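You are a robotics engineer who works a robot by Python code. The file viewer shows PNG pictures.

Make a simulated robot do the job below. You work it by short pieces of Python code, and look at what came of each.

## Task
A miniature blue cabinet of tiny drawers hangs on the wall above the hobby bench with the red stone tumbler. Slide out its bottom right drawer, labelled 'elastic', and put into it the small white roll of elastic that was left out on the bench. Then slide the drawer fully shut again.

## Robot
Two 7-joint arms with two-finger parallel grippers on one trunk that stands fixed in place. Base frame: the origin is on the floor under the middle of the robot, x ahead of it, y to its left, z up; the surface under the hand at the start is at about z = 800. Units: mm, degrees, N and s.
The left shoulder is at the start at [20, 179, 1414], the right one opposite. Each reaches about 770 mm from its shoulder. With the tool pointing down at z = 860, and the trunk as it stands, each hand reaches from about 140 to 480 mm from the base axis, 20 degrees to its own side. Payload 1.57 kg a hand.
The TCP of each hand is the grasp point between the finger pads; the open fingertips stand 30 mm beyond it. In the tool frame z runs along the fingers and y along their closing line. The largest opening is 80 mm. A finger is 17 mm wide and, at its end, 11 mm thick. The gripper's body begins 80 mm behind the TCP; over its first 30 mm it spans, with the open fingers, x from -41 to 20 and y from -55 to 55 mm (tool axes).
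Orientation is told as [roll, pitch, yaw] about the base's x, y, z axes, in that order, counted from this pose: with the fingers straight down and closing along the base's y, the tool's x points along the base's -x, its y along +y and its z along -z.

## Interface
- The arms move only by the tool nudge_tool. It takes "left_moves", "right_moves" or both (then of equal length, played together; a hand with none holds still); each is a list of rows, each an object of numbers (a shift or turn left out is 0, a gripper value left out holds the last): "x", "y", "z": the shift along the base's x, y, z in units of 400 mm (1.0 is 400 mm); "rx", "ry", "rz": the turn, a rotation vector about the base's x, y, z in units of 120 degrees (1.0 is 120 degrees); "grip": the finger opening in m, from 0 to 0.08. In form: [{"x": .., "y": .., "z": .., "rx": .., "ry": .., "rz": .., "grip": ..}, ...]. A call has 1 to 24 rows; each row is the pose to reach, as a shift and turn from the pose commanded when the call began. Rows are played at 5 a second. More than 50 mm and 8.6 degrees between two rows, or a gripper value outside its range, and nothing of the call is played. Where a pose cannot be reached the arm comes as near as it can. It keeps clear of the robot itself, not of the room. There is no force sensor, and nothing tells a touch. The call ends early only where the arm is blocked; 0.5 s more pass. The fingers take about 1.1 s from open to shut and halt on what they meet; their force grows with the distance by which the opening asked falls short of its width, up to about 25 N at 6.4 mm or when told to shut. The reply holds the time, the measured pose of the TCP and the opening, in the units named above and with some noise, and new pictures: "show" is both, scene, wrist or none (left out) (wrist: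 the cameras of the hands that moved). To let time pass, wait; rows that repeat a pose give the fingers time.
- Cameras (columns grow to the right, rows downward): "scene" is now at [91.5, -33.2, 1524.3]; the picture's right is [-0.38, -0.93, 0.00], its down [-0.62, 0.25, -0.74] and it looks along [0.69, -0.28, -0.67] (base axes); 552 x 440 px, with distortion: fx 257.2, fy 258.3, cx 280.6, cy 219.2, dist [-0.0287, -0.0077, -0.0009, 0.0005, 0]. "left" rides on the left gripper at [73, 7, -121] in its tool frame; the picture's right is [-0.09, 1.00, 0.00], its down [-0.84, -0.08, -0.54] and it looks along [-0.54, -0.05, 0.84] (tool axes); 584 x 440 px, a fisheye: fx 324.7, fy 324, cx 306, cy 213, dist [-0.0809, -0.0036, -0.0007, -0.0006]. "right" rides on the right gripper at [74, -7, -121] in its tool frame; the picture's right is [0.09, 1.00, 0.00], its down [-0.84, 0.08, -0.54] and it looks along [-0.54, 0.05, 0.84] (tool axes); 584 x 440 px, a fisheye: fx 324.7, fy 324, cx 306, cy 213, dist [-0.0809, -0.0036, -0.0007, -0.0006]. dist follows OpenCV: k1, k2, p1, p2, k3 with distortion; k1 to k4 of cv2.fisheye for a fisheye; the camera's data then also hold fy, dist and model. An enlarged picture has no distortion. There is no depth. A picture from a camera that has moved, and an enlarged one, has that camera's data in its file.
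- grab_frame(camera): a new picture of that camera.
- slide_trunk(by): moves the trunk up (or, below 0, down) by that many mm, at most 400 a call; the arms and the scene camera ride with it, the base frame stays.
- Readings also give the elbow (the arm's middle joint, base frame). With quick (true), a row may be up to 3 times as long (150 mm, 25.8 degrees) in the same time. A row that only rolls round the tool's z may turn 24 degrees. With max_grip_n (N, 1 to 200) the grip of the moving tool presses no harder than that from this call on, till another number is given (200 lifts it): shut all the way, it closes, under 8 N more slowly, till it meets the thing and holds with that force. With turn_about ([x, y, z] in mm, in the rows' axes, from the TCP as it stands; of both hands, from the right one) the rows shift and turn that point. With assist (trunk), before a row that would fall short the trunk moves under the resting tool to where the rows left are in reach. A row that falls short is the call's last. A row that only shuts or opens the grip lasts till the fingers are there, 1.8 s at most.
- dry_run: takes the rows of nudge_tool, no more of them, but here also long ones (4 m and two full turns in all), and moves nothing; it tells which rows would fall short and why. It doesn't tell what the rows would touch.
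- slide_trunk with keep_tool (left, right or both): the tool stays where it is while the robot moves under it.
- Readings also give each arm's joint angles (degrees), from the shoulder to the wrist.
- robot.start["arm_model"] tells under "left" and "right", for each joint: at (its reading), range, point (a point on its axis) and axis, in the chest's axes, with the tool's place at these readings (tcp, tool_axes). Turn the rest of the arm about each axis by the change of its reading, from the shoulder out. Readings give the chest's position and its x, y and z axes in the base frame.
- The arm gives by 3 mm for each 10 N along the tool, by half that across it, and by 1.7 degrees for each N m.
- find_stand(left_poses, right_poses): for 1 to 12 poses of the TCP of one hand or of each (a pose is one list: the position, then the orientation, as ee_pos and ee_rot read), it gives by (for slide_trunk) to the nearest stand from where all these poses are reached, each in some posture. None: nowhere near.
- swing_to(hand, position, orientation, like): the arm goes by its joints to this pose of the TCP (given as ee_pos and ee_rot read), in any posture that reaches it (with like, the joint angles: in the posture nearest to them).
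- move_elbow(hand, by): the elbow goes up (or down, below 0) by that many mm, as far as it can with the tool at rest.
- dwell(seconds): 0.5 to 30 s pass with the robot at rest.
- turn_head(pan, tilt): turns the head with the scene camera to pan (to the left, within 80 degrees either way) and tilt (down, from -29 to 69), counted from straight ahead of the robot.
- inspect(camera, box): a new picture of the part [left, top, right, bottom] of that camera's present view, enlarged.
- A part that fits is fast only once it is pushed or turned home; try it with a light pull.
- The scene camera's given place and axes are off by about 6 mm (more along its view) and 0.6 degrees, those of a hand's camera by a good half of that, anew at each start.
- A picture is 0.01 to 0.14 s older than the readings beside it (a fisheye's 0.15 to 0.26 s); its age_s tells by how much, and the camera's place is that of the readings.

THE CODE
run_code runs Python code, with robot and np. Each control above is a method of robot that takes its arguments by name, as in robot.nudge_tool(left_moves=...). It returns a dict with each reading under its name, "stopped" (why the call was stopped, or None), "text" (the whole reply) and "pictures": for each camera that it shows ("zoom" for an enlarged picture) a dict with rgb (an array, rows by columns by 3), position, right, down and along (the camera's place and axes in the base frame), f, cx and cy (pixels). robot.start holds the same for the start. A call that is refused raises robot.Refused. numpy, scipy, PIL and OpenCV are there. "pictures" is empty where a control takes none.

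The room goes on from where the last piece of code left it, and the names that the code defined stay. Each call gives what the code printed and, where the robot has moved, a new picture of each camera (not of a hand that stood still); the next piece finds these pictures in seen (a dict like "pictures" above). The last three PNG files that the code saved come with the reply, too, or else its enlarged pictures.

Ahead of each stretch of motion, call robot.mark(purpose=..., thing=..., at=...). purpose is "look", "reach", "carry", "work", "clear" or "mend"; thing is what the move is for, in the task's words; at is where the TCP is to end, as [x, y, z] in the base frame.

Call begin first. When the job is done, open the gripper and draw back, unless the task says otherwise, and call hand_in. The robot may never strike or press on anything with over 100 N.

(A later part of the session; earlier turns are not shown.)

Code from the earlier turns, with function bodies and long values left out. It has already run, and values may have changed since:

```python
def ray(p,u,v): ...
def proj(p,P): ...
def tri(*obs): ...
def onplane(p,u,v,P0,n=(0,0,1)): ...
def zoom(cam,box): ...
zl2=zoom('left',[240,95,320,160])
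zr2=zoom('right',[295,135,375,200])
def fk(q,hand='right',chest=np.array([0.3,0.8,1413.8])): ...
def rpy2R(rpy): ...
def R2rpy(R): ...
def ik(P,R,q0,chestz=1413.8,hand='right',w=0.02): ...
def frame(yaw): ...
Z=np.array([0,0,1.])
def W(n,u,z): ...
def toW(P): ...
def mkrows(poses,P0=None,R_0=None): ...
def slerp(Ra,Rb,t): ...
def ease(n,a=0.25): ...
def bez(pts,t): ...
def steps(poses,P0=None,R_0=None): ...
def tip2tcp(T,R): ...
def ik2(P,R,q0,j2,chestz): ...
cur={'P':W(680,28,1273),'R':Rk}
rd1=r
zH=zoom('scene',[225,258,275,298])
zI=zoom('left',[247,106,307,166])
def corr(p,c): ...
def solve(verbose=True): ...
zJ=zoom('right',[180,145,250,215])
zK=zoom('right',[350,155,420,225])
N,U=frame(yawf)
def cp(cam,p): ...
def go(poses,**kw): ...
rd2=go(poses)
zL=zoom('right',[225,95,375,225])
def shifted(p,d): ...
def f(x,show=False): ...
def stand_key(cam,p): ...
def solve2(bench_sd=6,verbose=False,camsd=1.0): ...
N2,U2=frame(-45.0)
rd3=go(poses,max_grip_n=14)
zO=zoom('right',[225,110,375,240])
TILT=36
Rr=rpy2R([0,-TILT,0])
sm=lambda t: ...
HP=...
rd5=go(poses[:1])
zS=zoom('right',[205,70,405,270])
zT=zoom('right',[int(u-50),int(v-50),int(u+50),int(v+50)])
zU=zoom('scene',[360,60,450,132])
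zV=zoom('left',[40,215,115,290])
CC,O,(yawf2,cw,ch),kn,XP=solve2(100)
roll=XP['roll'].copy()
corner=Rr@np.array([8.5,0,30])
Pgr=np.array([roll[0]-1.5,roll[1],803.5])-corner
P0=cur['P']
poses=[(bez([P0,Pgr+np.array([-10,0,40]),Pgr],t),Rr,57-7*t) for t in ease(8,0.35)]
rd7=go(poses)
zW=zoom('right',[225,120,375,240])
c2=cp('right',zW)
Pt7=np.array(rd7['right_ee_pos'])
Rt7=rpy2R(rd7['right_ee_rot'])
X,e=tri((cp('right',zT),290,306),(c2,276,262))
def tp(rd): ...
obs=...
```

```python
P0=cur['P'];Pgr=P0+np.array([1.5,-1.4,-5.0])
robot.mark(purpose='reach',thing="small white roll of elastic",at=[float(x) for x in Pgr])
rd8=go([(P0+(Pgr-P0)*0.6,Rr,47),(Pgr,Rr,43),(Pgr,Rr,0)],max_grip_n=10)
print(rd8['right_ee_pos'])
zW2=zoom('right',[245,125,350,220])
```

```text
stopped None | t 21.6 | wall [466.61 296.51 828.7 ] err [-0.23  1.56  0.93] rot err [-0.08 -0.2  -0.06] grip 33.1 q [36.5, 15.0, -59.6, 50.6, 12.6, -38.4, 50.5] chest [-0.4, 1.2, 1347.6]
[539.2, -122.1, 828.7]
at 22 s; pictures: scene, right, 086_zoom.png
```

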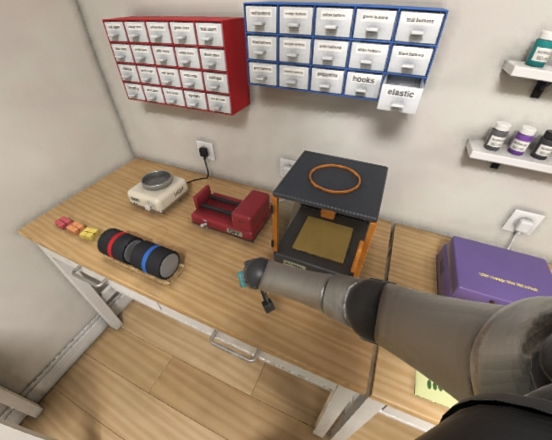

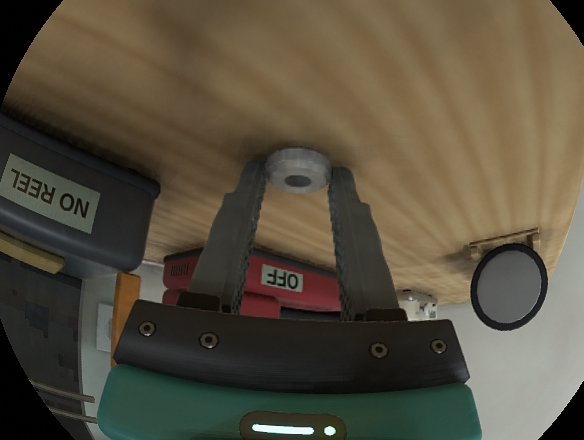

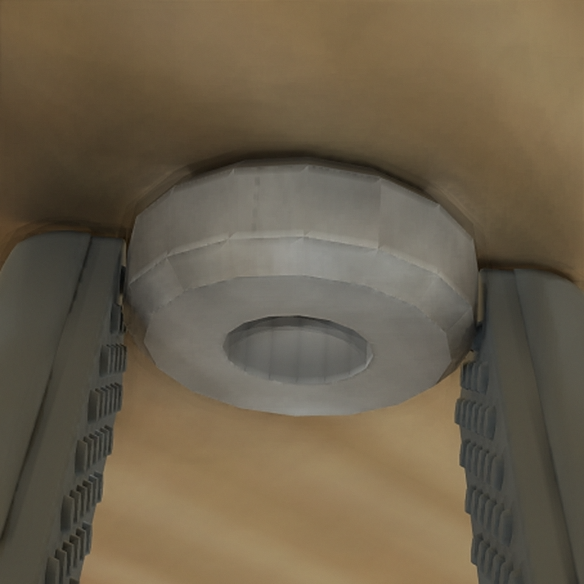

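```python
zFg=zoom('right',[180,135,420,335])
Pt8,Rt8=tp(rd8);c=cp('right',zW2)
# tool pose as the camera sees it
def tool_from_cam(p,Rt): return p['position']-Rt@np.array([72.6,-7.8,-121.2])
Pc8=tool_from_cam(zW2,Rt8);print(Pc8,Pt8)
for zz in (804,806,808,810):
    ctr=onplane(c,298,350,zz);D=np.linalg.norm(onplane(c,124,291,zz-2.5)-onplane(c,479,322,zz-2.5))
    print(zz,ctr,D,onplane(c,303,163,ctr-np.array([D/2,0,0]),(1,0,0))[2],'tool',Rt8.T@(ctr-Pc8))
# drawer
sU=cp('scene',zU);lV=cp('left',zV)
for nm,(p,q) in dict(TL=((138,154),(338,345)),TR=((386,180),(112,253)),BR=((331,335),(227,174))).items():
    X,e=tri((sU,*p),(lV,*q));print(nm,toW(X),e)
cS=cp('right',zS);Pt5,Rt5=tp(rd5);Pc5=tool_from_cam(zS,Rt5);print('tool5',toW(Pc5),toW(Pt5))
for nn in (724,727,730,733):
    a_=toW(onplane(cS,70,237,nn*N,N));b_=toW(onplane(cS,484,274,nn*N,N));k1=toW(onplane(cS,215,325,nn*N,N));k2=toW(onplane(cS,333,335,nn*N,N))
    print(nn,a_,b_,b_[1]-a_[1],(b_[1]+a_[1])/2,'knob',k2[1]-k1[1])
```

```text
[ 539.67 -124.01  828.56] [ 539.2 -122.1  828.7]
804 [ 564.4  -122.98  804.  ] 36.412594362844544 793.0730796028479 tool [-5.45  1.1  34.43]
806 [ 560.47 -123.08  806.  ] 35.55237145693687 795.3475781076401 tool [-3.46  0.99 30.49]
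808 [ 556.54 -123.17  808.  ] 34.692148551029156 797.6220766124321 tool [-1.47  0.88 26.55]
810 [ 552.61 -123.27  810.  ] 33.83192564512148 799.8965751172243 tool [ 0.53  0.78 22.62]
TL [ 722.11   69.98 1317.08] [0.23 0.23]
TR [ 724.51  -13.11 1316.37] [0.12 0.12]
BR [ 725.66  -12.99 1262.88] [0.14 0.14]
tool5 [ 692.31   29.48 1281.07] [ 690.47   28.77 1281.2 ]
724 [ 724.    -12.77 1265.98] [ 724.     70.84 1265.95] 83.61790896407695 29.035277804025156 knob 25.102141282230782
727 [ 727.    -13.5  1267.14] [ 727.     71.7  1267.11] 85.19738465313705 29.10256816351571 knob 25.576300734312564
730 [ 730.    -14.22 1268.3 ] [ 730.     72.56 1268.27] 86.77686034219705 29.16985852300623 knob 26.050460186394343
733 [ 733.    -14.94 1269.46] [ 733.     73.42 1269.43] 88.3563360312572 29.237148882496772 knob 26.52461963847619
at 22 s; pictures: 088_zoom.png
```

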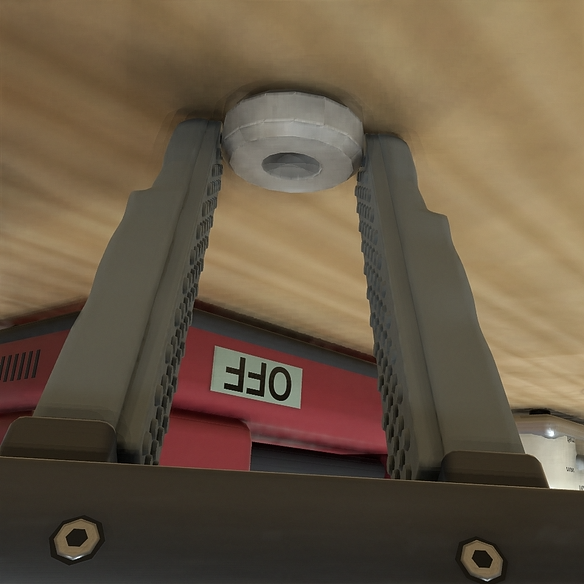

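```python
c=cp('right',zFg)
for xx in (8,6):
  print('x',xx)
  for uv in [(408,143),(428,209),(447,215),(452,243),(470,275),(482,325),(495,352),(523,450),(175,127),(152,189),(130,192),(122,222),(100,262),(85,310),(33,415),(222,122),(365,132),(133,463),(425,480)]:
    print(uv,(Rt8.T@(onplane(c,*uv,Pc8+xx*Rt8[:,0],Rt8[:,0])-Pc8)).round(1),end='; ')
  print()
# drawer wall thickness and floor from the left picture
for nm,uv in dict(innerTL=(333,346),outerTL=(339,345),innerTR=(117,257),outerTR=(111,253)).items(): print(nm,toW(onplane(lV,*uv,1316.7)))
for zz in (1264,1266,1268): print('floor back right corner',toW(onplane(lV,176,327,zz)))
```

```text
x 8
(408, 143) [ 8.  28.2 25.1]; (428, 209) [ 8.  28.3 -6.3]; (447, 215) [ 8.  31.9 -8.1]; (452, 243) [  8.   31.  -18.4]; (470, 275) [  8.   32.3 -28.5]; (482, 325) [  8.   31.5 -42.2]; (495, 352) [  8.   32.1 -48.4]; (523, 450) [  8.   31.3 -67. ]; (175, 127) [  8.  -27.   22.9]; (152, 189) [  8.  -26.9  -7.1]; (130, 192) [  8.  -30.8  -8.9]; (122, 222) [  8.  -29.9 -20. ]; (100, 262) [  8.  -30.7 -32.7]; (85, 310) [  8.  -29.9 -45.3]; (33, 415) [  8.  -30.8 -66.2]; (222, 122) [  8.  -16.6  28. ]; (365, 132) [ 8.  18.1 29.4]; (133, 463) [  8.  -17.2 -72.5]; (425, 480) [  8.   17.7 -72.5]; 
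x 6
(408, 143) [ 6.  29.2 29.5]; (428, 209) [ 6.  29.2 -2.7]; (447, 215) [ 6.  32.9 -4.6]; (452, 243) [  6.   32.  -15.3]; (470, 275) [  6.   33.4 -25.6]; (482, 325) [  6.   32.5 -39.7]; (495, 352) [  6.   33.1 -46.1]; (523, 450) [  6.   32.4 -65.2]; (175, 127) [  6.  -27.7  27.3]; (152, 189) [  6.  -27.6  -3.6]; (130, 192) [  6.  -31.6  -5.5]; (122, 222) [  6.  -30.7 -16.8]; (100, 262) [  6.  -31.5 -30. ]; (85, 310) [  6.  -30.7 -42.9]; (33, 415) [  6.  -31.6 -64.4]; (222, 122) [  6.  -17.   32.6]; (365, 132) [ 6.  18.8 34. ]; (133, 463) [  6.  -17.6 -70.9]; (425, 480) [  6.   18.3 -70.9]; 
innerTL [ 725.     68.14 1316.7 ]
outerTL [ 722.71   69.95 1316.7 ]
innerTR [ 725.04  -10.9  1316.7 ]
outerTR [ 724.1   -13.09 1316.7 ]
floor back right corner [ 846.28  -11.38 1264.  ]
floor back right corner [ 842.81  -10.39 1266.  ]
floor back right corner [ 839.34   -9.4  1268.  ]
at 22 s; pictures: none, as the robot has not moved
```

```python
Rpl=rpy2R([0,-TILT,-45.0])
rb=Rr.T@(np.array([552.6,-123.3,799.6])-Pc8)   # roll's underside centre in the tool frame
rb[1]=0.4;print(rb)
def roll2tcp(Q,R=Rpl): return Q-R@rb
def arc(ctrl,ts):
    tt=np.linspace(0,1,400);pp=np.array([bez(ctrl,t) for t in tt]);s=np.r_[0,np.cumsum(np.linalg.norm(np.diff(pp,axis=0),axis=1))]
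    return [bez(ctrl,np.interp(t*s[-1],s,tt)) for t in ts],s[-1]
P0=cur['P'];Pso=roll2tcp(W(742,29,1338))
ts=ease(24,0.2)
pts,L=arc([P0,P0+np.array([-60,0,330]),W(500,90,1420),Pso],ts)
poses=[(p,slerp(Rr,Rpl,sm((t-0.05)/0.9)),None) for p,t in zip(pts,ts)]
print(L,steps(poses))
HP2=np.vstack([HP,[rb+17*np.array(Rr.T@d) for d in ([1,0,0],[0,1,0],[0,-1,0],[-1,0,0])]])
def gap(pts,lo,hi): return np.linalg.norm(np.maximum(0,np.maximum(np.array(lo)-pts,pts-np.array(hi))),axis=1).min()
for p in poses:
    q=np.array([toW(p[0]+p[1]@h) for h in HP2])
    print(toW(p[0]).round(0),'printer',round(gap(q,[535,-20,790],[900,280,1095])),'drawer',round(gap(q,[698,-15,1260],[810,73,1319])),'cab',round(gap(q,[778,-20,1255],[940,460,1450])))
print(robot.dry_run(right_moves=mkrows(poses[2:]+[(roll2tcp(W(760,29,1315)),Rpl),(roll2tcp(W(776,29,1266)),Rpl)]))['text'])
```

```text
[ 6.57  0.4  31.03]
764.4369407307862 (np.float64(39.79437363613974), np.float64(3.887135403603329))
[467. 295. 832.] printer 22 drawer 406 cab 436
[466. 293. 844.] printer 23 drawer 399 cab 429
[464. 290. 864.] printer 25 drawer 389 cab 415
[461. 285. 893.] printer 28 drawer 376 cab 397
[458. 278. 929.] printer 31 drawer 357 cab 375
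[457. 270. 968.] printer 33 drawer 330 cab 355
[ 457.  260. 1007.] printer 34 drawer 304 cab 337
[ 458.  249. 1045.] printer 33 drawer 280 cab 322
[ 461.  237. 1083.] printer 31 drawer 260 cab 310
[ 465.  223. 1120.] printer 29 drawer 243 cab 301
[ 471.  209. 1157.] printer 49 drawer 229 cab 291
[ 480.  193. 1192.] printer 74 drawer 219 cab 272
[ 491.  177. 1227.] printer 104 drawer 193 cab 255
[ 505.  159. 1259.] printer 135 drawer 169 cab 239
[ 522.  140. 1290.] printer 165 drawer 147 cab 223
[ 544.  121. 1317.] printer 193 drawer 125 cab 204
[ 569.  101. 1341.] printer 216 drawer 100 cab 179
[ 599.   82. 1358.] printer 234 drawer 71 cab 149
[ 633.   64. 1370.] printer 245 drawer 42 cab 115
[ 667.   49. 1374.] printer 249 drawer 26 cab 81
[ 694.   39. 1373.] printer 248 drawer 24 cab 54
[ 713.   33. 1370.] printer 246 drawer 22 cab 35
[ 725.   30. 1368.] printer 243 drawer 19 cab 23
[ 729.   29. 1367.] printer 242 drawer 18 cab 19
every row is in reach
at 22 s; pictures: scene
```

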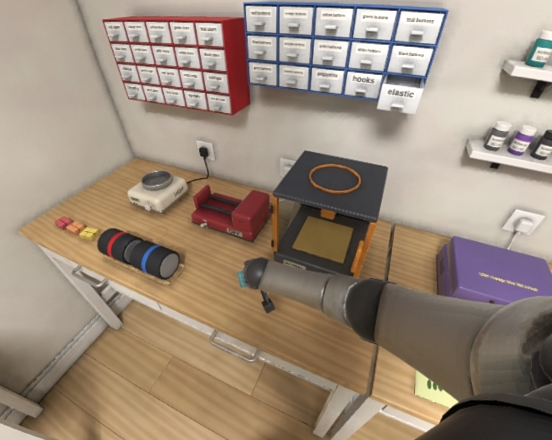

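```python
pts,L=arc([P0,P0+np.array([-95,10,330]),W(490,90,1420),Pso],ts)
poses=[(p,slerp(Rr,Rpl,sm((t-0.05)/0.9)),None) for p,t in zip(pts,ts)]
print(steps(poses))
robot.mark(purpose='carry',thing="small white roll of elastic, into the drawer 'elastic'",at=[float(x) for x in roll2tcp(W(776,29,1267))])
rd9=go(poses)
zA9=zoom('right',[190,40,420,250])
zB9=zoom('left',[30,200,130,300])
zC9=zoom('scene',[360,45,450,117])
```

```text
(np.float64(40.39654689040699), np.float64(3.887135403603329))
stopped None | t 26.7 | wall [ 728.51   29.32 1365.2 ] err [ 0.14  0.94 -1.76] rot err [ 0.04 -0.19  0.02] grip 33.1 q [105.8, 52.8, -74.6, 56.7, 56.4, -92.4, 41.1] chest [-0.4, 0.1, 1350.6]
at 27 s; pictures: scene, right, 092_zoom.png, 093_zoom.png, 094_zoom.png
```

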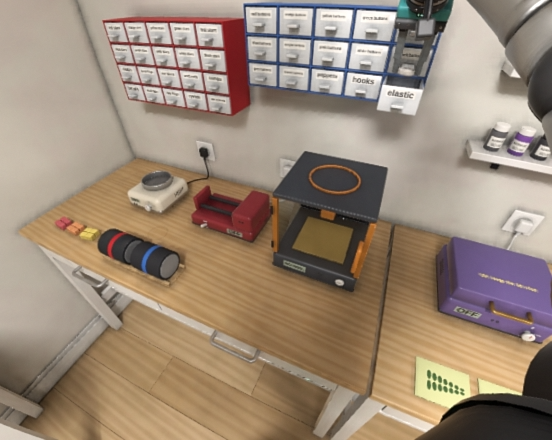

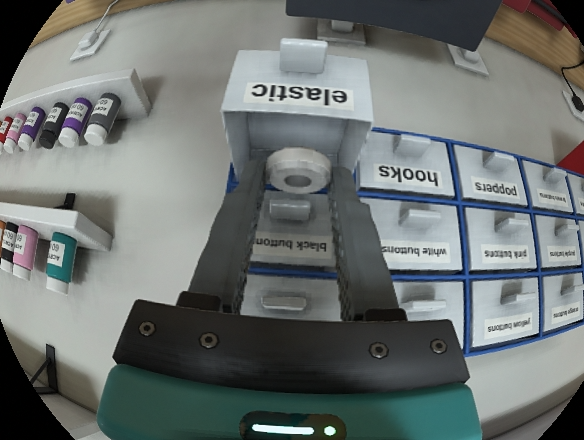

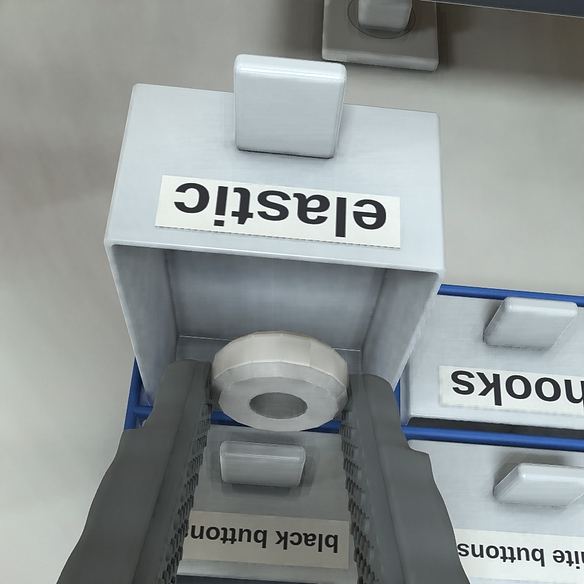

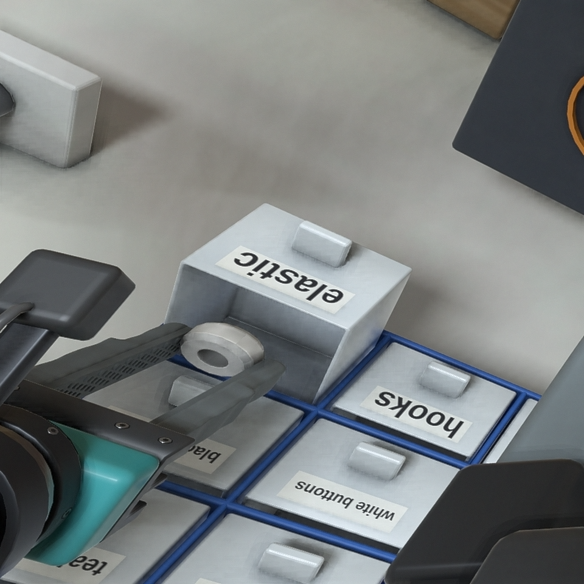

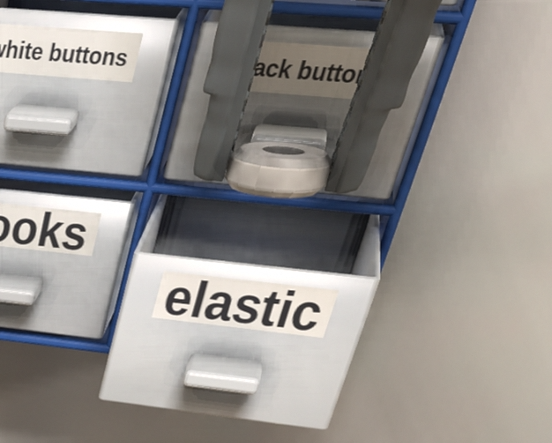

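```python
Pt9,Rt9=tp(rd9);c=cp('right',zA9);Pc9=tool_from_cam(zA9,Rt9)
print('tool',toW(Pt9),toW(Pc9),toW(cur['P']),'roll underside',toW(Pc9+Rt9@rb))
for nm,(p,q) in dict(BR=((133,83),(70,237)),BL=((440,113),(484,274))).items():
    X,e=tri((c,*p),(cS,*q));print(nm,toW(X),e)
for nn in (724,727,730):
    print(nn,[toW(onplane(c,*uv,nn*N,N)).round(1) for uv in [(133,83),(440,113),(104,243),(444,274)]])
s9=cp('scene',zC9);l9=cp('left',zB9)
print('far: roll top',toW(tri((s9,284,150),(l9,211,358))[0]),tri((s9,284,150),(l9,211,358))[1])
for nm,(p,q,r_) in dict(TL=((133,252),(350,329),(444,274)),TR=((380,277),(181,261),(104,243)),BR=((328,429),(265,203),(133,83))).items():
    print('far',nm,toW(tri((s9,*p),(l9,*q))[0]),'all',toW(tri((s9,*p),(l9,*q),(c,*r_))[0]),tri((s9,*p),(l9,*q),(c,*r_))[1])
print('all roll top',toW(tri((s9,284,150),(l9,211,358),(c,278,405))[0]))
print('upper knob front',toW(onplane(c,262,448,780*N,N)),toW(onplane(c,262,484,805*N,N)))
print('floor/back junction',[toW(onplane(c,178,335,zz)) for zz in (1265,1268)])
```

```text
tool [ 728.51   29.32 1365.2 ] [ 730.16   30.96 1366.47] [ 729.08   28.56 1366.96] roll underside [ 743.13   31.49 1337.53]
BR [ 724.61  -13.23 1266.26] [0.3 0.3]
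BL [ 723.64   69.6  1265.67] [1.1 1.1]
724 [array([ 724. ,  -13.4, 1266.9]), array([ 724. ,   68.6, 1265.6]), array([ 724. ,  -12.8, 1319.1]), array([ 724. ,   68.1, 1318.6])]
727 [array([ 727. ,  -14.3, 1263.3]), array([ 727. ,   69.5, 1261.9]), array([ 727. ,  -13.7, 1316.6]), array([ 727. ,   69. , 1316.1])]
730 [array([ 730. ,  -15.2, 1259.7]), array([ 730. ,   70.5, 1258.3]), array([ 730. ,  -14.6, 1314.2]), array([ 730. ,   70. , 1313.7])]
far: roll top [ 738.5    30.36 1349.71] [0.45 0.45]
far TL [ 721.31   71.27 1316.68] all [ 727.8    70.43 1314.42] [1.29 1.64 1.25]
far TR [ 722.81  -12.53 1316.61] all [ 726.57  -13.41 1315.65] [0.42 1.44 1.11]
far BR [ 724.41  -12.86 1263.26] all [ 727.26  -13.76 1262.15] [0.66 1.39 0.89]
all roll top [ 738.42   30.51 1349.86]
upper knob front [ 780.     27.94 1343.67] [ 805.     28.98 1345.93]
floor/back junction [array([ 846.65,  -11.66, 1265.  ]), array([ 841.88,  -10.93, 1268.  ])]
at 27 s; pictures: none, as the robot has not moved
```

```python
P0=cur['P'];Pso=P0.copy();Pdn=P0+32*N2-2.3*U2-71*Z
robot.mark(purpose='carry',thing="small white roll of elastic, into the drawer 'elastic'",at=[float(x) for x in Pdn])
poses=[(bez([P0,P0+12*N2-2.8*U2-22*Z,Pdn],t),Rpl,None) for t in ease(9,0.4)]
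rd10=go(poses)
zA10=zoom('right',[170,90,430,310])
zB10=zoom('left',[40,215,115,290])
zC10=zoom('scene',[360,45,450,117])
```

```text
stopped None | t 28.8 | wall [ 763.66   27.11 1297.2 ] err [ 2.34 -1.3   1.24] rot err [ 0.04 -0.19  0.02] grip 33.1 q [96.9, 53.0, -74.0, 51.7, 56.0, -81.8, 40.2] chest [-0.3, 0.3, 1350.6]
at 29 s; pictures: scene, right, 097_zoom.png, 098_zoom.png, 099_zoom.png
```

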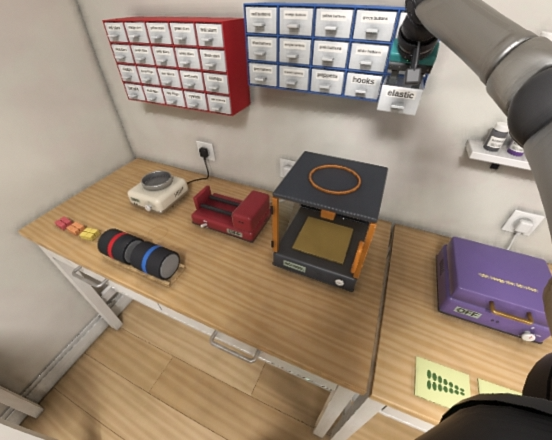

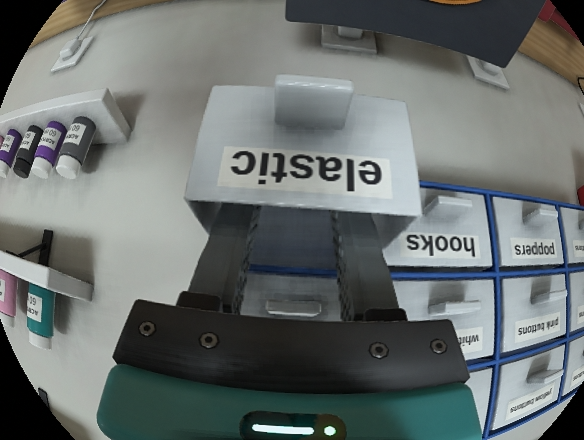

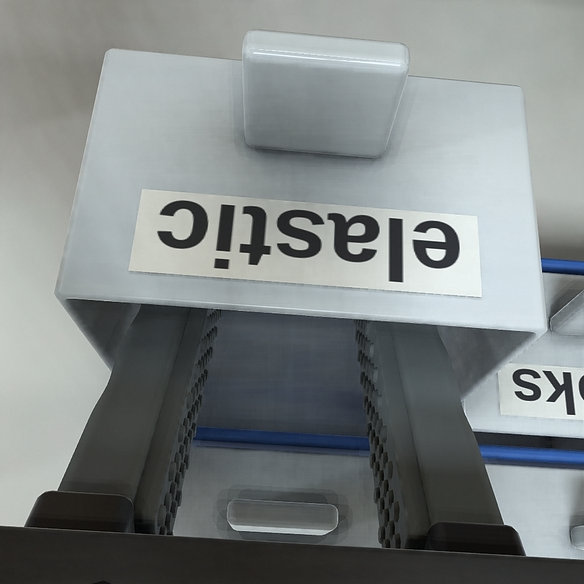

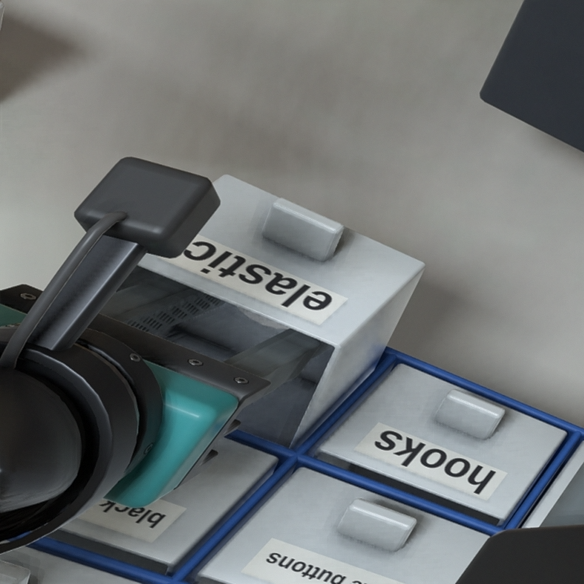

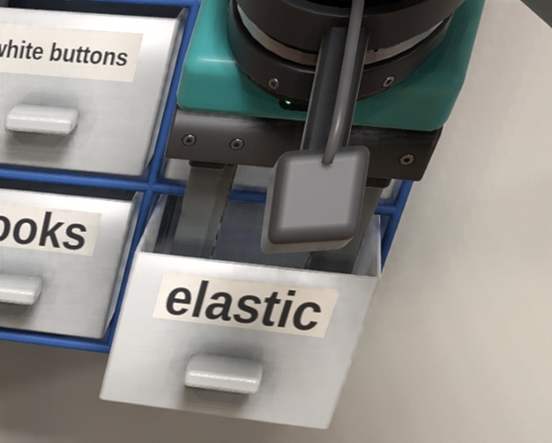

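```python
Pt10,Rt10=tp(rd10);c=cp('right',zA10);Pc10=tool_from_cam(zA10,Rt10)
print('tool',toW(Pt10),toW(Pc10),toW(cur['P']),'roll underside',toW(Pc10+Rt10@rb))
for nn in (724,726,728,730):
    print(nn,[toW(onplane(c,*uv,nn*N,N)).round(1) for uv in [(106,48),(522,87),(55,293),(547,334)]])
c9=cp('right',zA9)
for p,q in zip([(106,48),(522,87),(55,293),(547,334)],[(133,83),(440,113),(104,243),(444,274)]):
    X,e=tri((c,*p),(c9,*q));print(toW(X),e)
```

```text
tool [ 763.66   27.11 1297.2 ] [ 761.99   27.25 1295.67] [ 761.08   26.36 1295.96] roll underside [ 774.97   27.78 1266.73]
724 [array([ 724. ,  -13.1, 1259.9]), array([ 724. ,   70.5, 1259.1]), array([ 724. ,  -12.7, 1312.5]), array([ 724. ,   70.9, 1312.9])]
726 [array([ 726. ,  -13.8, 1258. ]), array([ 726. ,   71.4, 1257.2]), array([ 726. ,  -13.4, 1311.7]), array([ 726. ,   71.8, 1312.1])]
728 [array([ 728. ,  -14.5, 1256.1]), array([ 728. ,   72.4, 1255.3]), array([ 728. ,  -14.1, 1310.9]), array([ 728. ,   72.8, 1311.3])]
730 [array([ 730. ,  -15.3, 1254.2]), array([ 730. ,   73.3, 1253.3]), array([ 730. ,  -14.9, 1310. ]), array([ 730. ,   73.8, 1310.5])]
[ 748.12  -21.39 1237.38] [0.56 0.56]
[ 733.     73.   1252.39] [1.86 1.86]
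[ 739.97  -18.08 1306.01] [0.39 0.39]
[ 731.57   72.42 1310.92] [2.03 2.03]
at 29 s; pictures: none, as the robot has not moved
```

```python
P0=cur['P'];Pdn=P0+1.2*U2-4*Z
robot.mark(purpose='carry',thing="small white roll of elastic, onto the drawer's floor",at=[float(x) for x in Pdn])
rd11=go([(P0+(Pdn-P0)*0.6,Rpl,None),(Pdn,Rpl,None)])
Pup=Pdn-30*N2+80*Z
robot.mark(purpose='clear',thing="small white roll of elastic",at=[float(x) for x in Pup])
poses=[(Pdn,Rpl,40)]+[(bez([Pdn,Pdn-8*N2+35*Z,Pup],t),Rpl,None) for t in ease(7,0.4)]
rd12=go(poses)
zA12=zoom('right',[215,70,385,220])
zB12=zoom('left',[40,215,115,290])
```

```text
stopped None | t 29.2 | wall [ 763.31   26.89 1297.  ] err [ 1.09 -2.05  5.04] rot err [-0.3  -0.41 -0.04] grip 33.1 q [96.7, 53.3, -74.0, 52.3, 55.7, -81.6, 40.6] chest [-0.9, 0.5, 1350.7]
stopped None | t 31.4 | wall [ 730.78   27.49 1372.7 ] err [-0.19  0.23  0.74] rot err [-0.13 -0.01 -0.06] grip 39.8 q [105.3, 51.8, -71.6, 54.9, 54.1, -93.4, 39.1] chest [-0.3, 0.3, 1350.6]
at 31 s; pictures: scene, right, 103_zoom.png, 104_zoom.png
```

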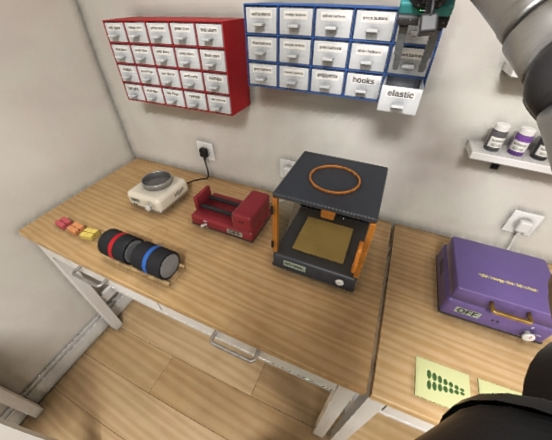

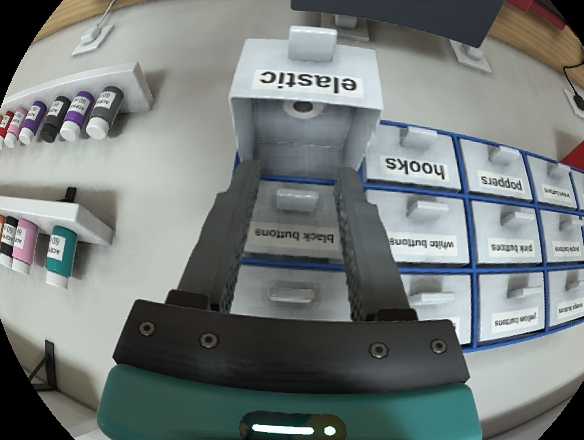

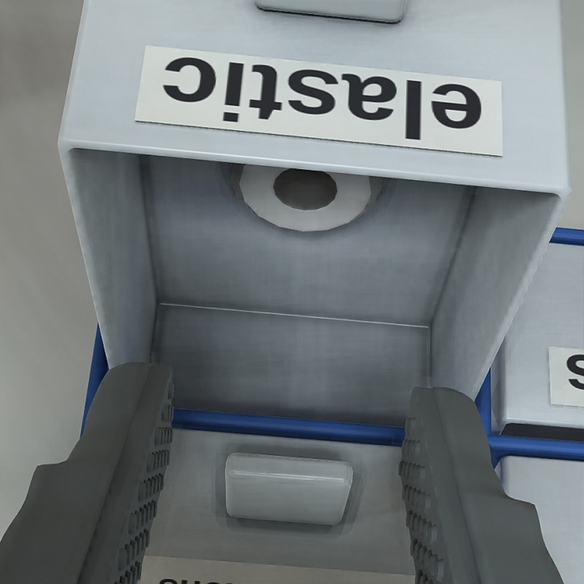

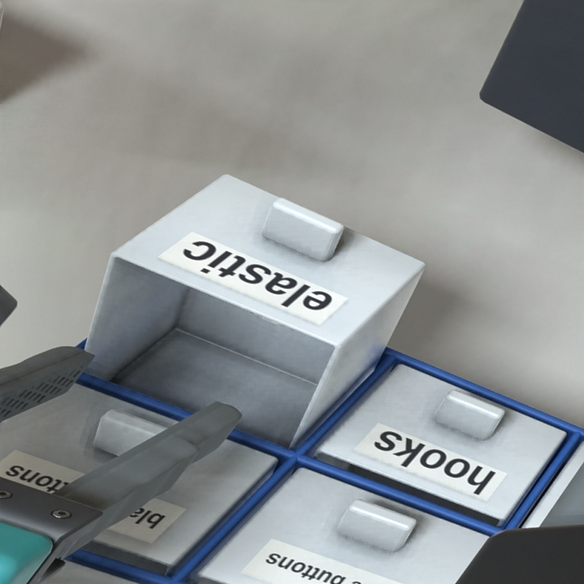

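```python
for nn in (698,701,704,707):
    a_=toW(onplane(cS,201,388,nn*N,N));b_=toW(onplane(cS,338,399,nn*N,N));print(nn,a_,b_,b_[1]-a_[1])
Rk=rpy2R([0,-90,-45.0])
T0=cur['P']+30*cur['R'][:,2];Ra=cur['R']
Tc=W(688,28.3,1284);Tend=Tc+93*N2
pts1,L=arc([T0,T0-85*N2+5*Z,Tc-45*N2,Tc],np.linspace(0,1,200));print(L)
allp=np.array(pts1+[Tc+(Tend-Tc)*t for t in np.linspace(0,1,100)[1:]])
s_=np.r_[0,np.cumsum(np.linalg.norm(np.diff(allp,axis=0),axis=1))]
v=np.array([4,9,14,16,16,16,15,14,12,10,9,8,8,9,11,13,13,13,12,11,9,6,4,2.]);ss=np.cumsum(v)/v.sum()*s_[-1]
poses=[]
rot=ease(11,0.25)
for i,x in enumerate(ss):
    T=np.array([np.interp(x,s_,allp[:,k]) for k in range(3)]);R=slerp(Ra,Rk,rot[min(i,10)])
    poses.append((tip2tcp(T,R),R,max(0,40-5*(i+1))))
    q=np.array([toW(poses[-1][0]+R@h) for h in HP*np.array([1,0,1])])
    print(i,toW(T).round(0),R2rpy(R).round(0)[1],'drawer',round(gap(q,[723,-15,1260],[810,73,1319])),'knob',round(gap(q,[697,15,1277],[725,43,1289])))
print(steps(poses));print(robot.dry_run(right_moves=mkrows(poses))['text'])
```

```text
698 [ 698.     16.14 1282.9 ] [ 698.     41.67 1282.9 ] 25.531632926740098
701 [ 701.     15.93 1284.67] [ 701.     42.03 1284.67] 26.108311050338745
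704 [ 704.     15.71 1286.44] [ 704.     42.4  1286.44] 26.68498917393741
707 [ 707.     15.5  1288.21] [ 707.     42.77 1288.2 ] 27.26166729753596
138.08308035207233
0 [ 745.   28. 1348.] -37.0 drawer 23 knob 55
1 [ 737.   27. 1348.] -41.0 drawer 23 knob 53
2 [ 724.   27. 1347.] -47.0 drawer 22 knob 51
3 [ 710.   27. 1344.] -53.0 drawer 26 knob 48
4 [ 696.   28. 1339.] -60.0 drawer 34 knob 43
5 [ 684.   28. 1332.] -66.0 drawer 42 knob 39
6 [ 674.   28. 1323.] -73.0 drawer 49 knob 37
7 [ 667.   28. 1312.] -79.0 drawer 55 knob 35
8 [ 665.   28. 1302.] -85.0 drawer 57 knob 33
9 [ 667.   28. 1293.] -89.0 drawer 55 knob 30
solution.py:74: UserWarning: Gimbal lock detected. Setting third angle to zero since it is not possible to uniquely determine all angles.
10 [ 673.   28. 1287.] -90.0 drawer 50 knob 24
11 [ 680.   28. 1285.] -90.0 drawer 43 knob 17
12 [ 687.   28. 1284.] -90.0 drawer 36 knob 10
13 [ 695.   28. 1284.] -90.0 drawer 28 knob 3
14 [ 705.   28. 1284.] -90.0 drawer 18 knob 2
15 [ 717.   28. 1284.] -90.0 drawer 6 knob 2
16 [ 729.   28. 1284.] -90.0 drawer 0 knob 5
17 [ 741.   28. 1284.] -90.0 drawer 0 knob 16
18 [ 752.   29. 1284.] -90.0 drawer 0 knob 27
19 [ 762.   29. 1284.] -90.0 drawer 0 knob 37
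20 [ 770.   29. 1284.] -90.0 drawer 0 knob 39
21 [ 776.   29. 1284.] -90.0 drawer 0 knob 34
22 [ 779.   29. 1284.] -90.0 drawer 0 knob 31
23 [ 781.   29. 1284.] -90.0 drawer 0 knob 29
(np.float64(17.48812498656536), np.float64(6.527472527472533))
every row is in reach
at 31 s; pictures: scene
```

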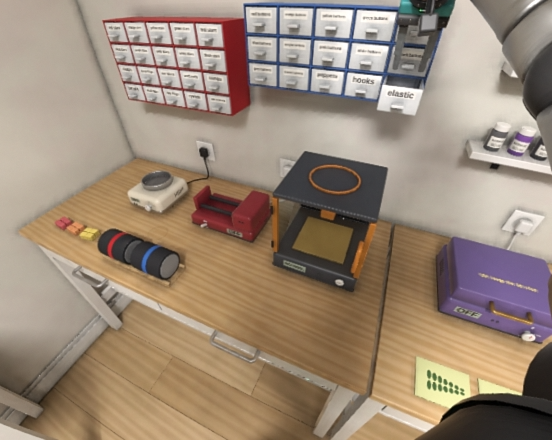

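```python
ts=ease(13,0.3)
pts,L=arc([T0,T0-85*N2+5*Z,Tc-45*N2,Tc],ts)
rot=ease(12,0.25)
poses=[]
for i,T in enumerate(pts):
    R=slerp(Ra,Rk,rot[min(i,11)]);poses.append((tip2tcp(T,R),R,max(0,40-5*(i+1))))
robot.mark(purpose='reach',thing="knob of the drawer 'elastic'",at=[float(x) for x in poses[-1][0]])
rd13=go(poses)
zA13=zoom('right',[205,80,405,260])
```

```text
stopped None | t 34.3 | wall [ 658.15   28.73 1285.3 ] err [0.49 0.27 1.3 ] rot err [-0.17 -0.1  -0.2 ] grip 0.2 q [79.7, 75.3, -91.2, 116.5, -8.0, -87.0, 98.7] chest [-0.8, 0.5, 1347.8]
at 34 s; pictures: scene, right, 109_zoom.png
```

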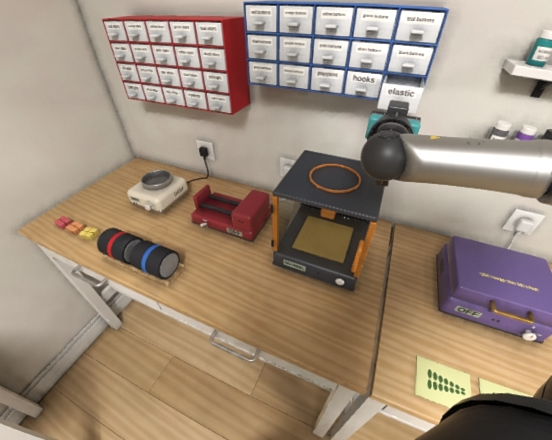

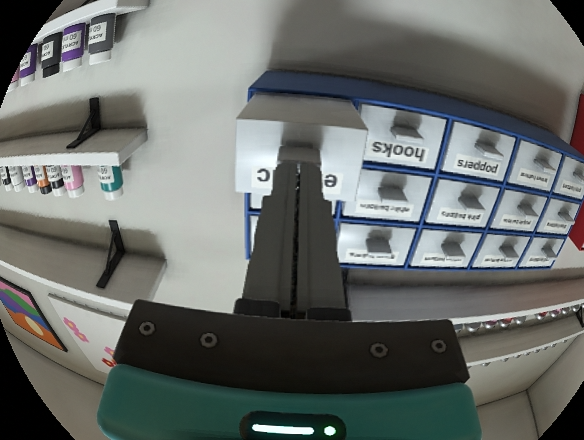

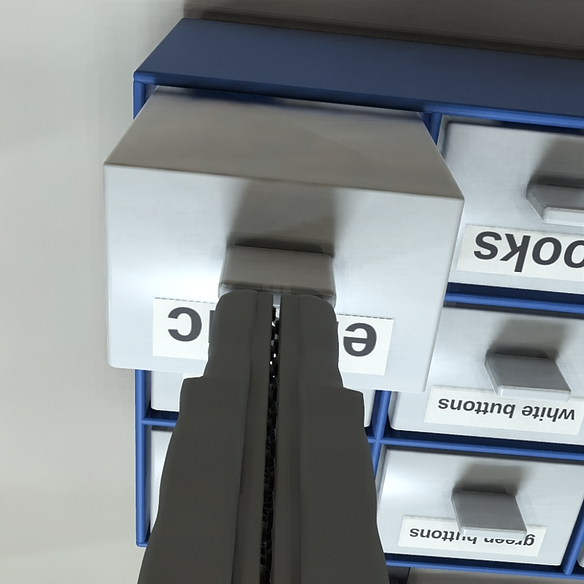

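```python
P0=cur['P'];Pe=P0+92*N2
robot.mark(purpose='work',thing="drawer 'elastic': slide it fully shut",at=[float(x) for x in Pe])
v=np.array([4,7,8,10,12,12,12,10,7,5,3,2.]);tt=np.cumsum(v)/v.sum()
rd14=go([(P0+(Pe-P0)*t,Rk,None) for t in tt])
zA14=zoom('right',[205,90,455,290])
zB14=zoom('left',[40,225,115,300])
zC14=zoom('scene',[345,50,435,122])
```

```text
stopped None | t 36.9 | wall [ 745.27   28.32 1283.9 ] err [-3.47  3.22 -0.1 ] rot err [-0.09 -0.03 -0.2 ] grip 0.1 q [80.2, 69.8, -90.4, 93.4, -7.6, -69.5, 100.0] chest [-0.4, 0.7, 1350.9]
at 37 s; pictures: scene, right, 112_zoom.png, 113_zoom.png, 114_zoom.png
```

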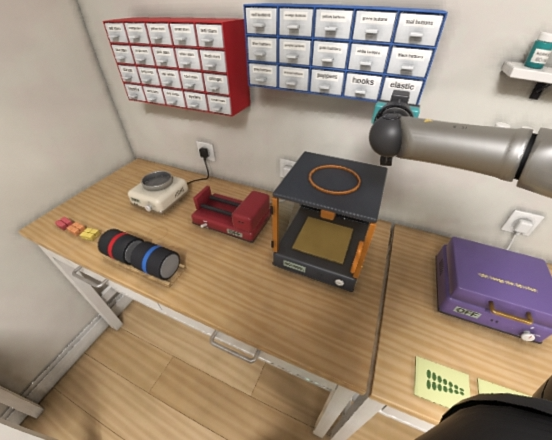

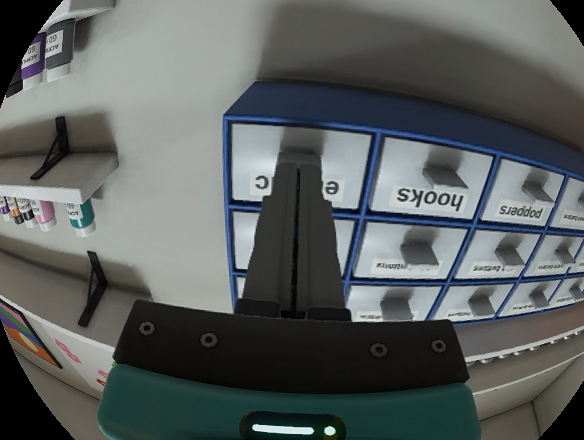

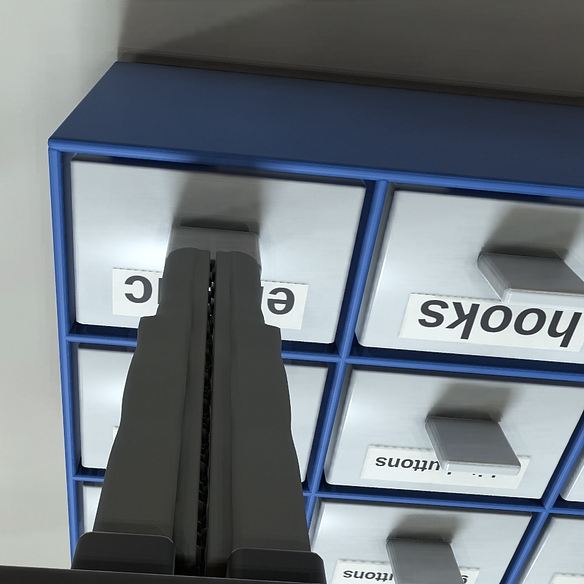

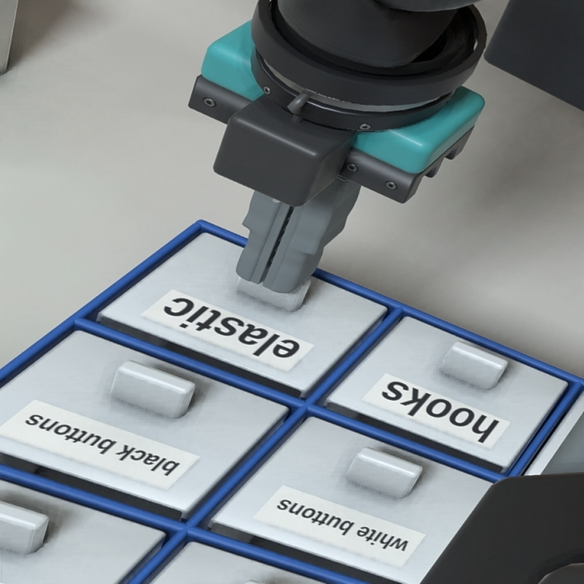

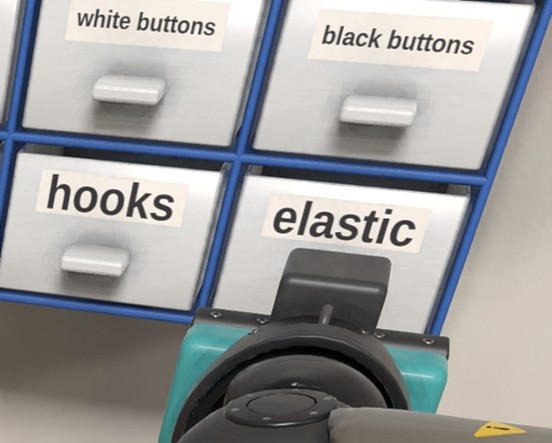

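```python
P0=cur['P'];Pb=P0-115*N2
robot.mark(purpose='clear',thing="drawer 'elastic'",at=[float(x) for x in Pb])
gs=[None,None,None,20,40,60,80,80,80]
rd15=go([(P0+(Pb-P0)*t,Rk,g) for t,g in zip(ease(9,0.35),gs)])
zA15=zoom('right',[236,70,376,190])
zC15=zoom('scene',[345,50,435,122])
zD15=zoom('scene',[20,140,400,400])
c=cp('right',zA15)
```

```text
stopped None | t 39.2 | wall [ 633.63   26.03 1285.6 ] err [-2.45 -0.5   1.6 ] rot err [0.1  0.01 0.1 ] grip 79.6 q [76.7, 76.4, -89.2, 122.0, -9.0, -91.0, 98.5] chest [-1.6, -0.7, 1351.5]
at 39 s; pictures: scene, right, 117_zoom.png, 118_zoom.png, 119_zoom.png
```

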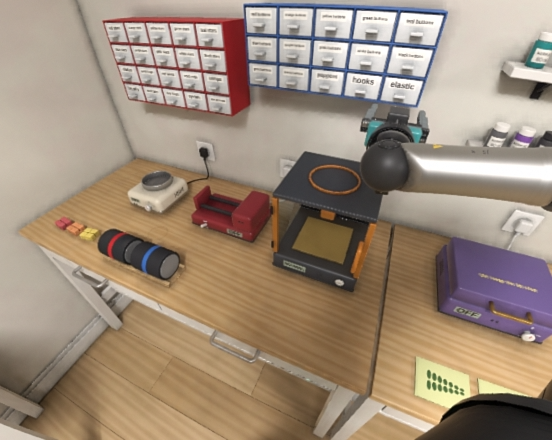

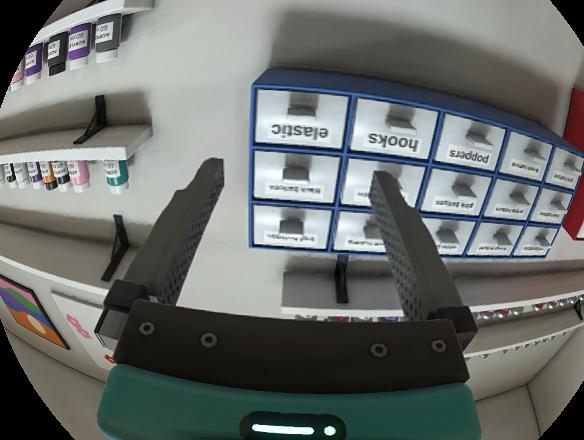

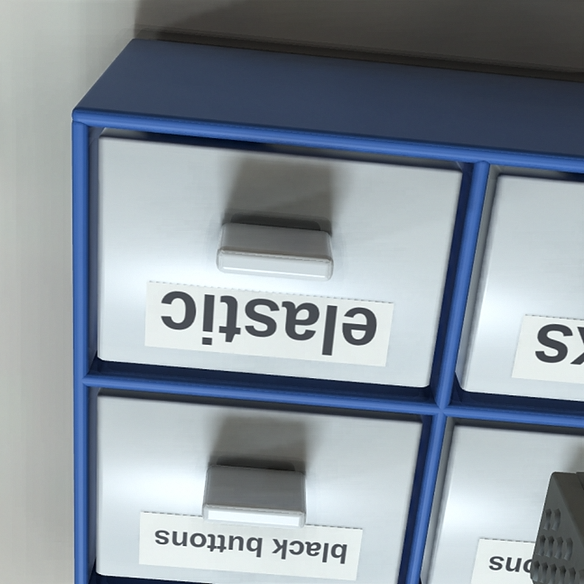

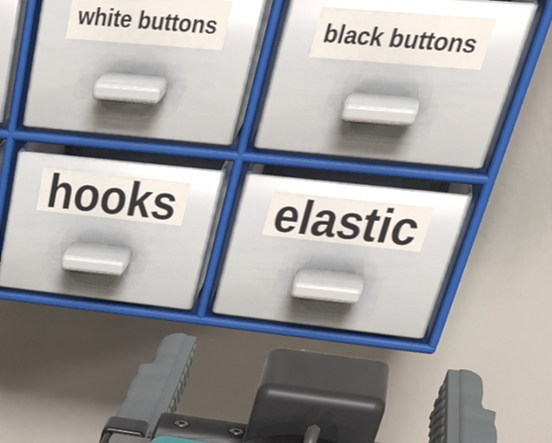

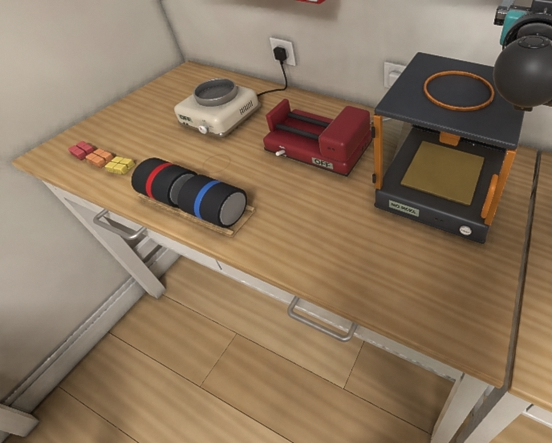

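Request:
hand_in()

```text
Handed in.
```

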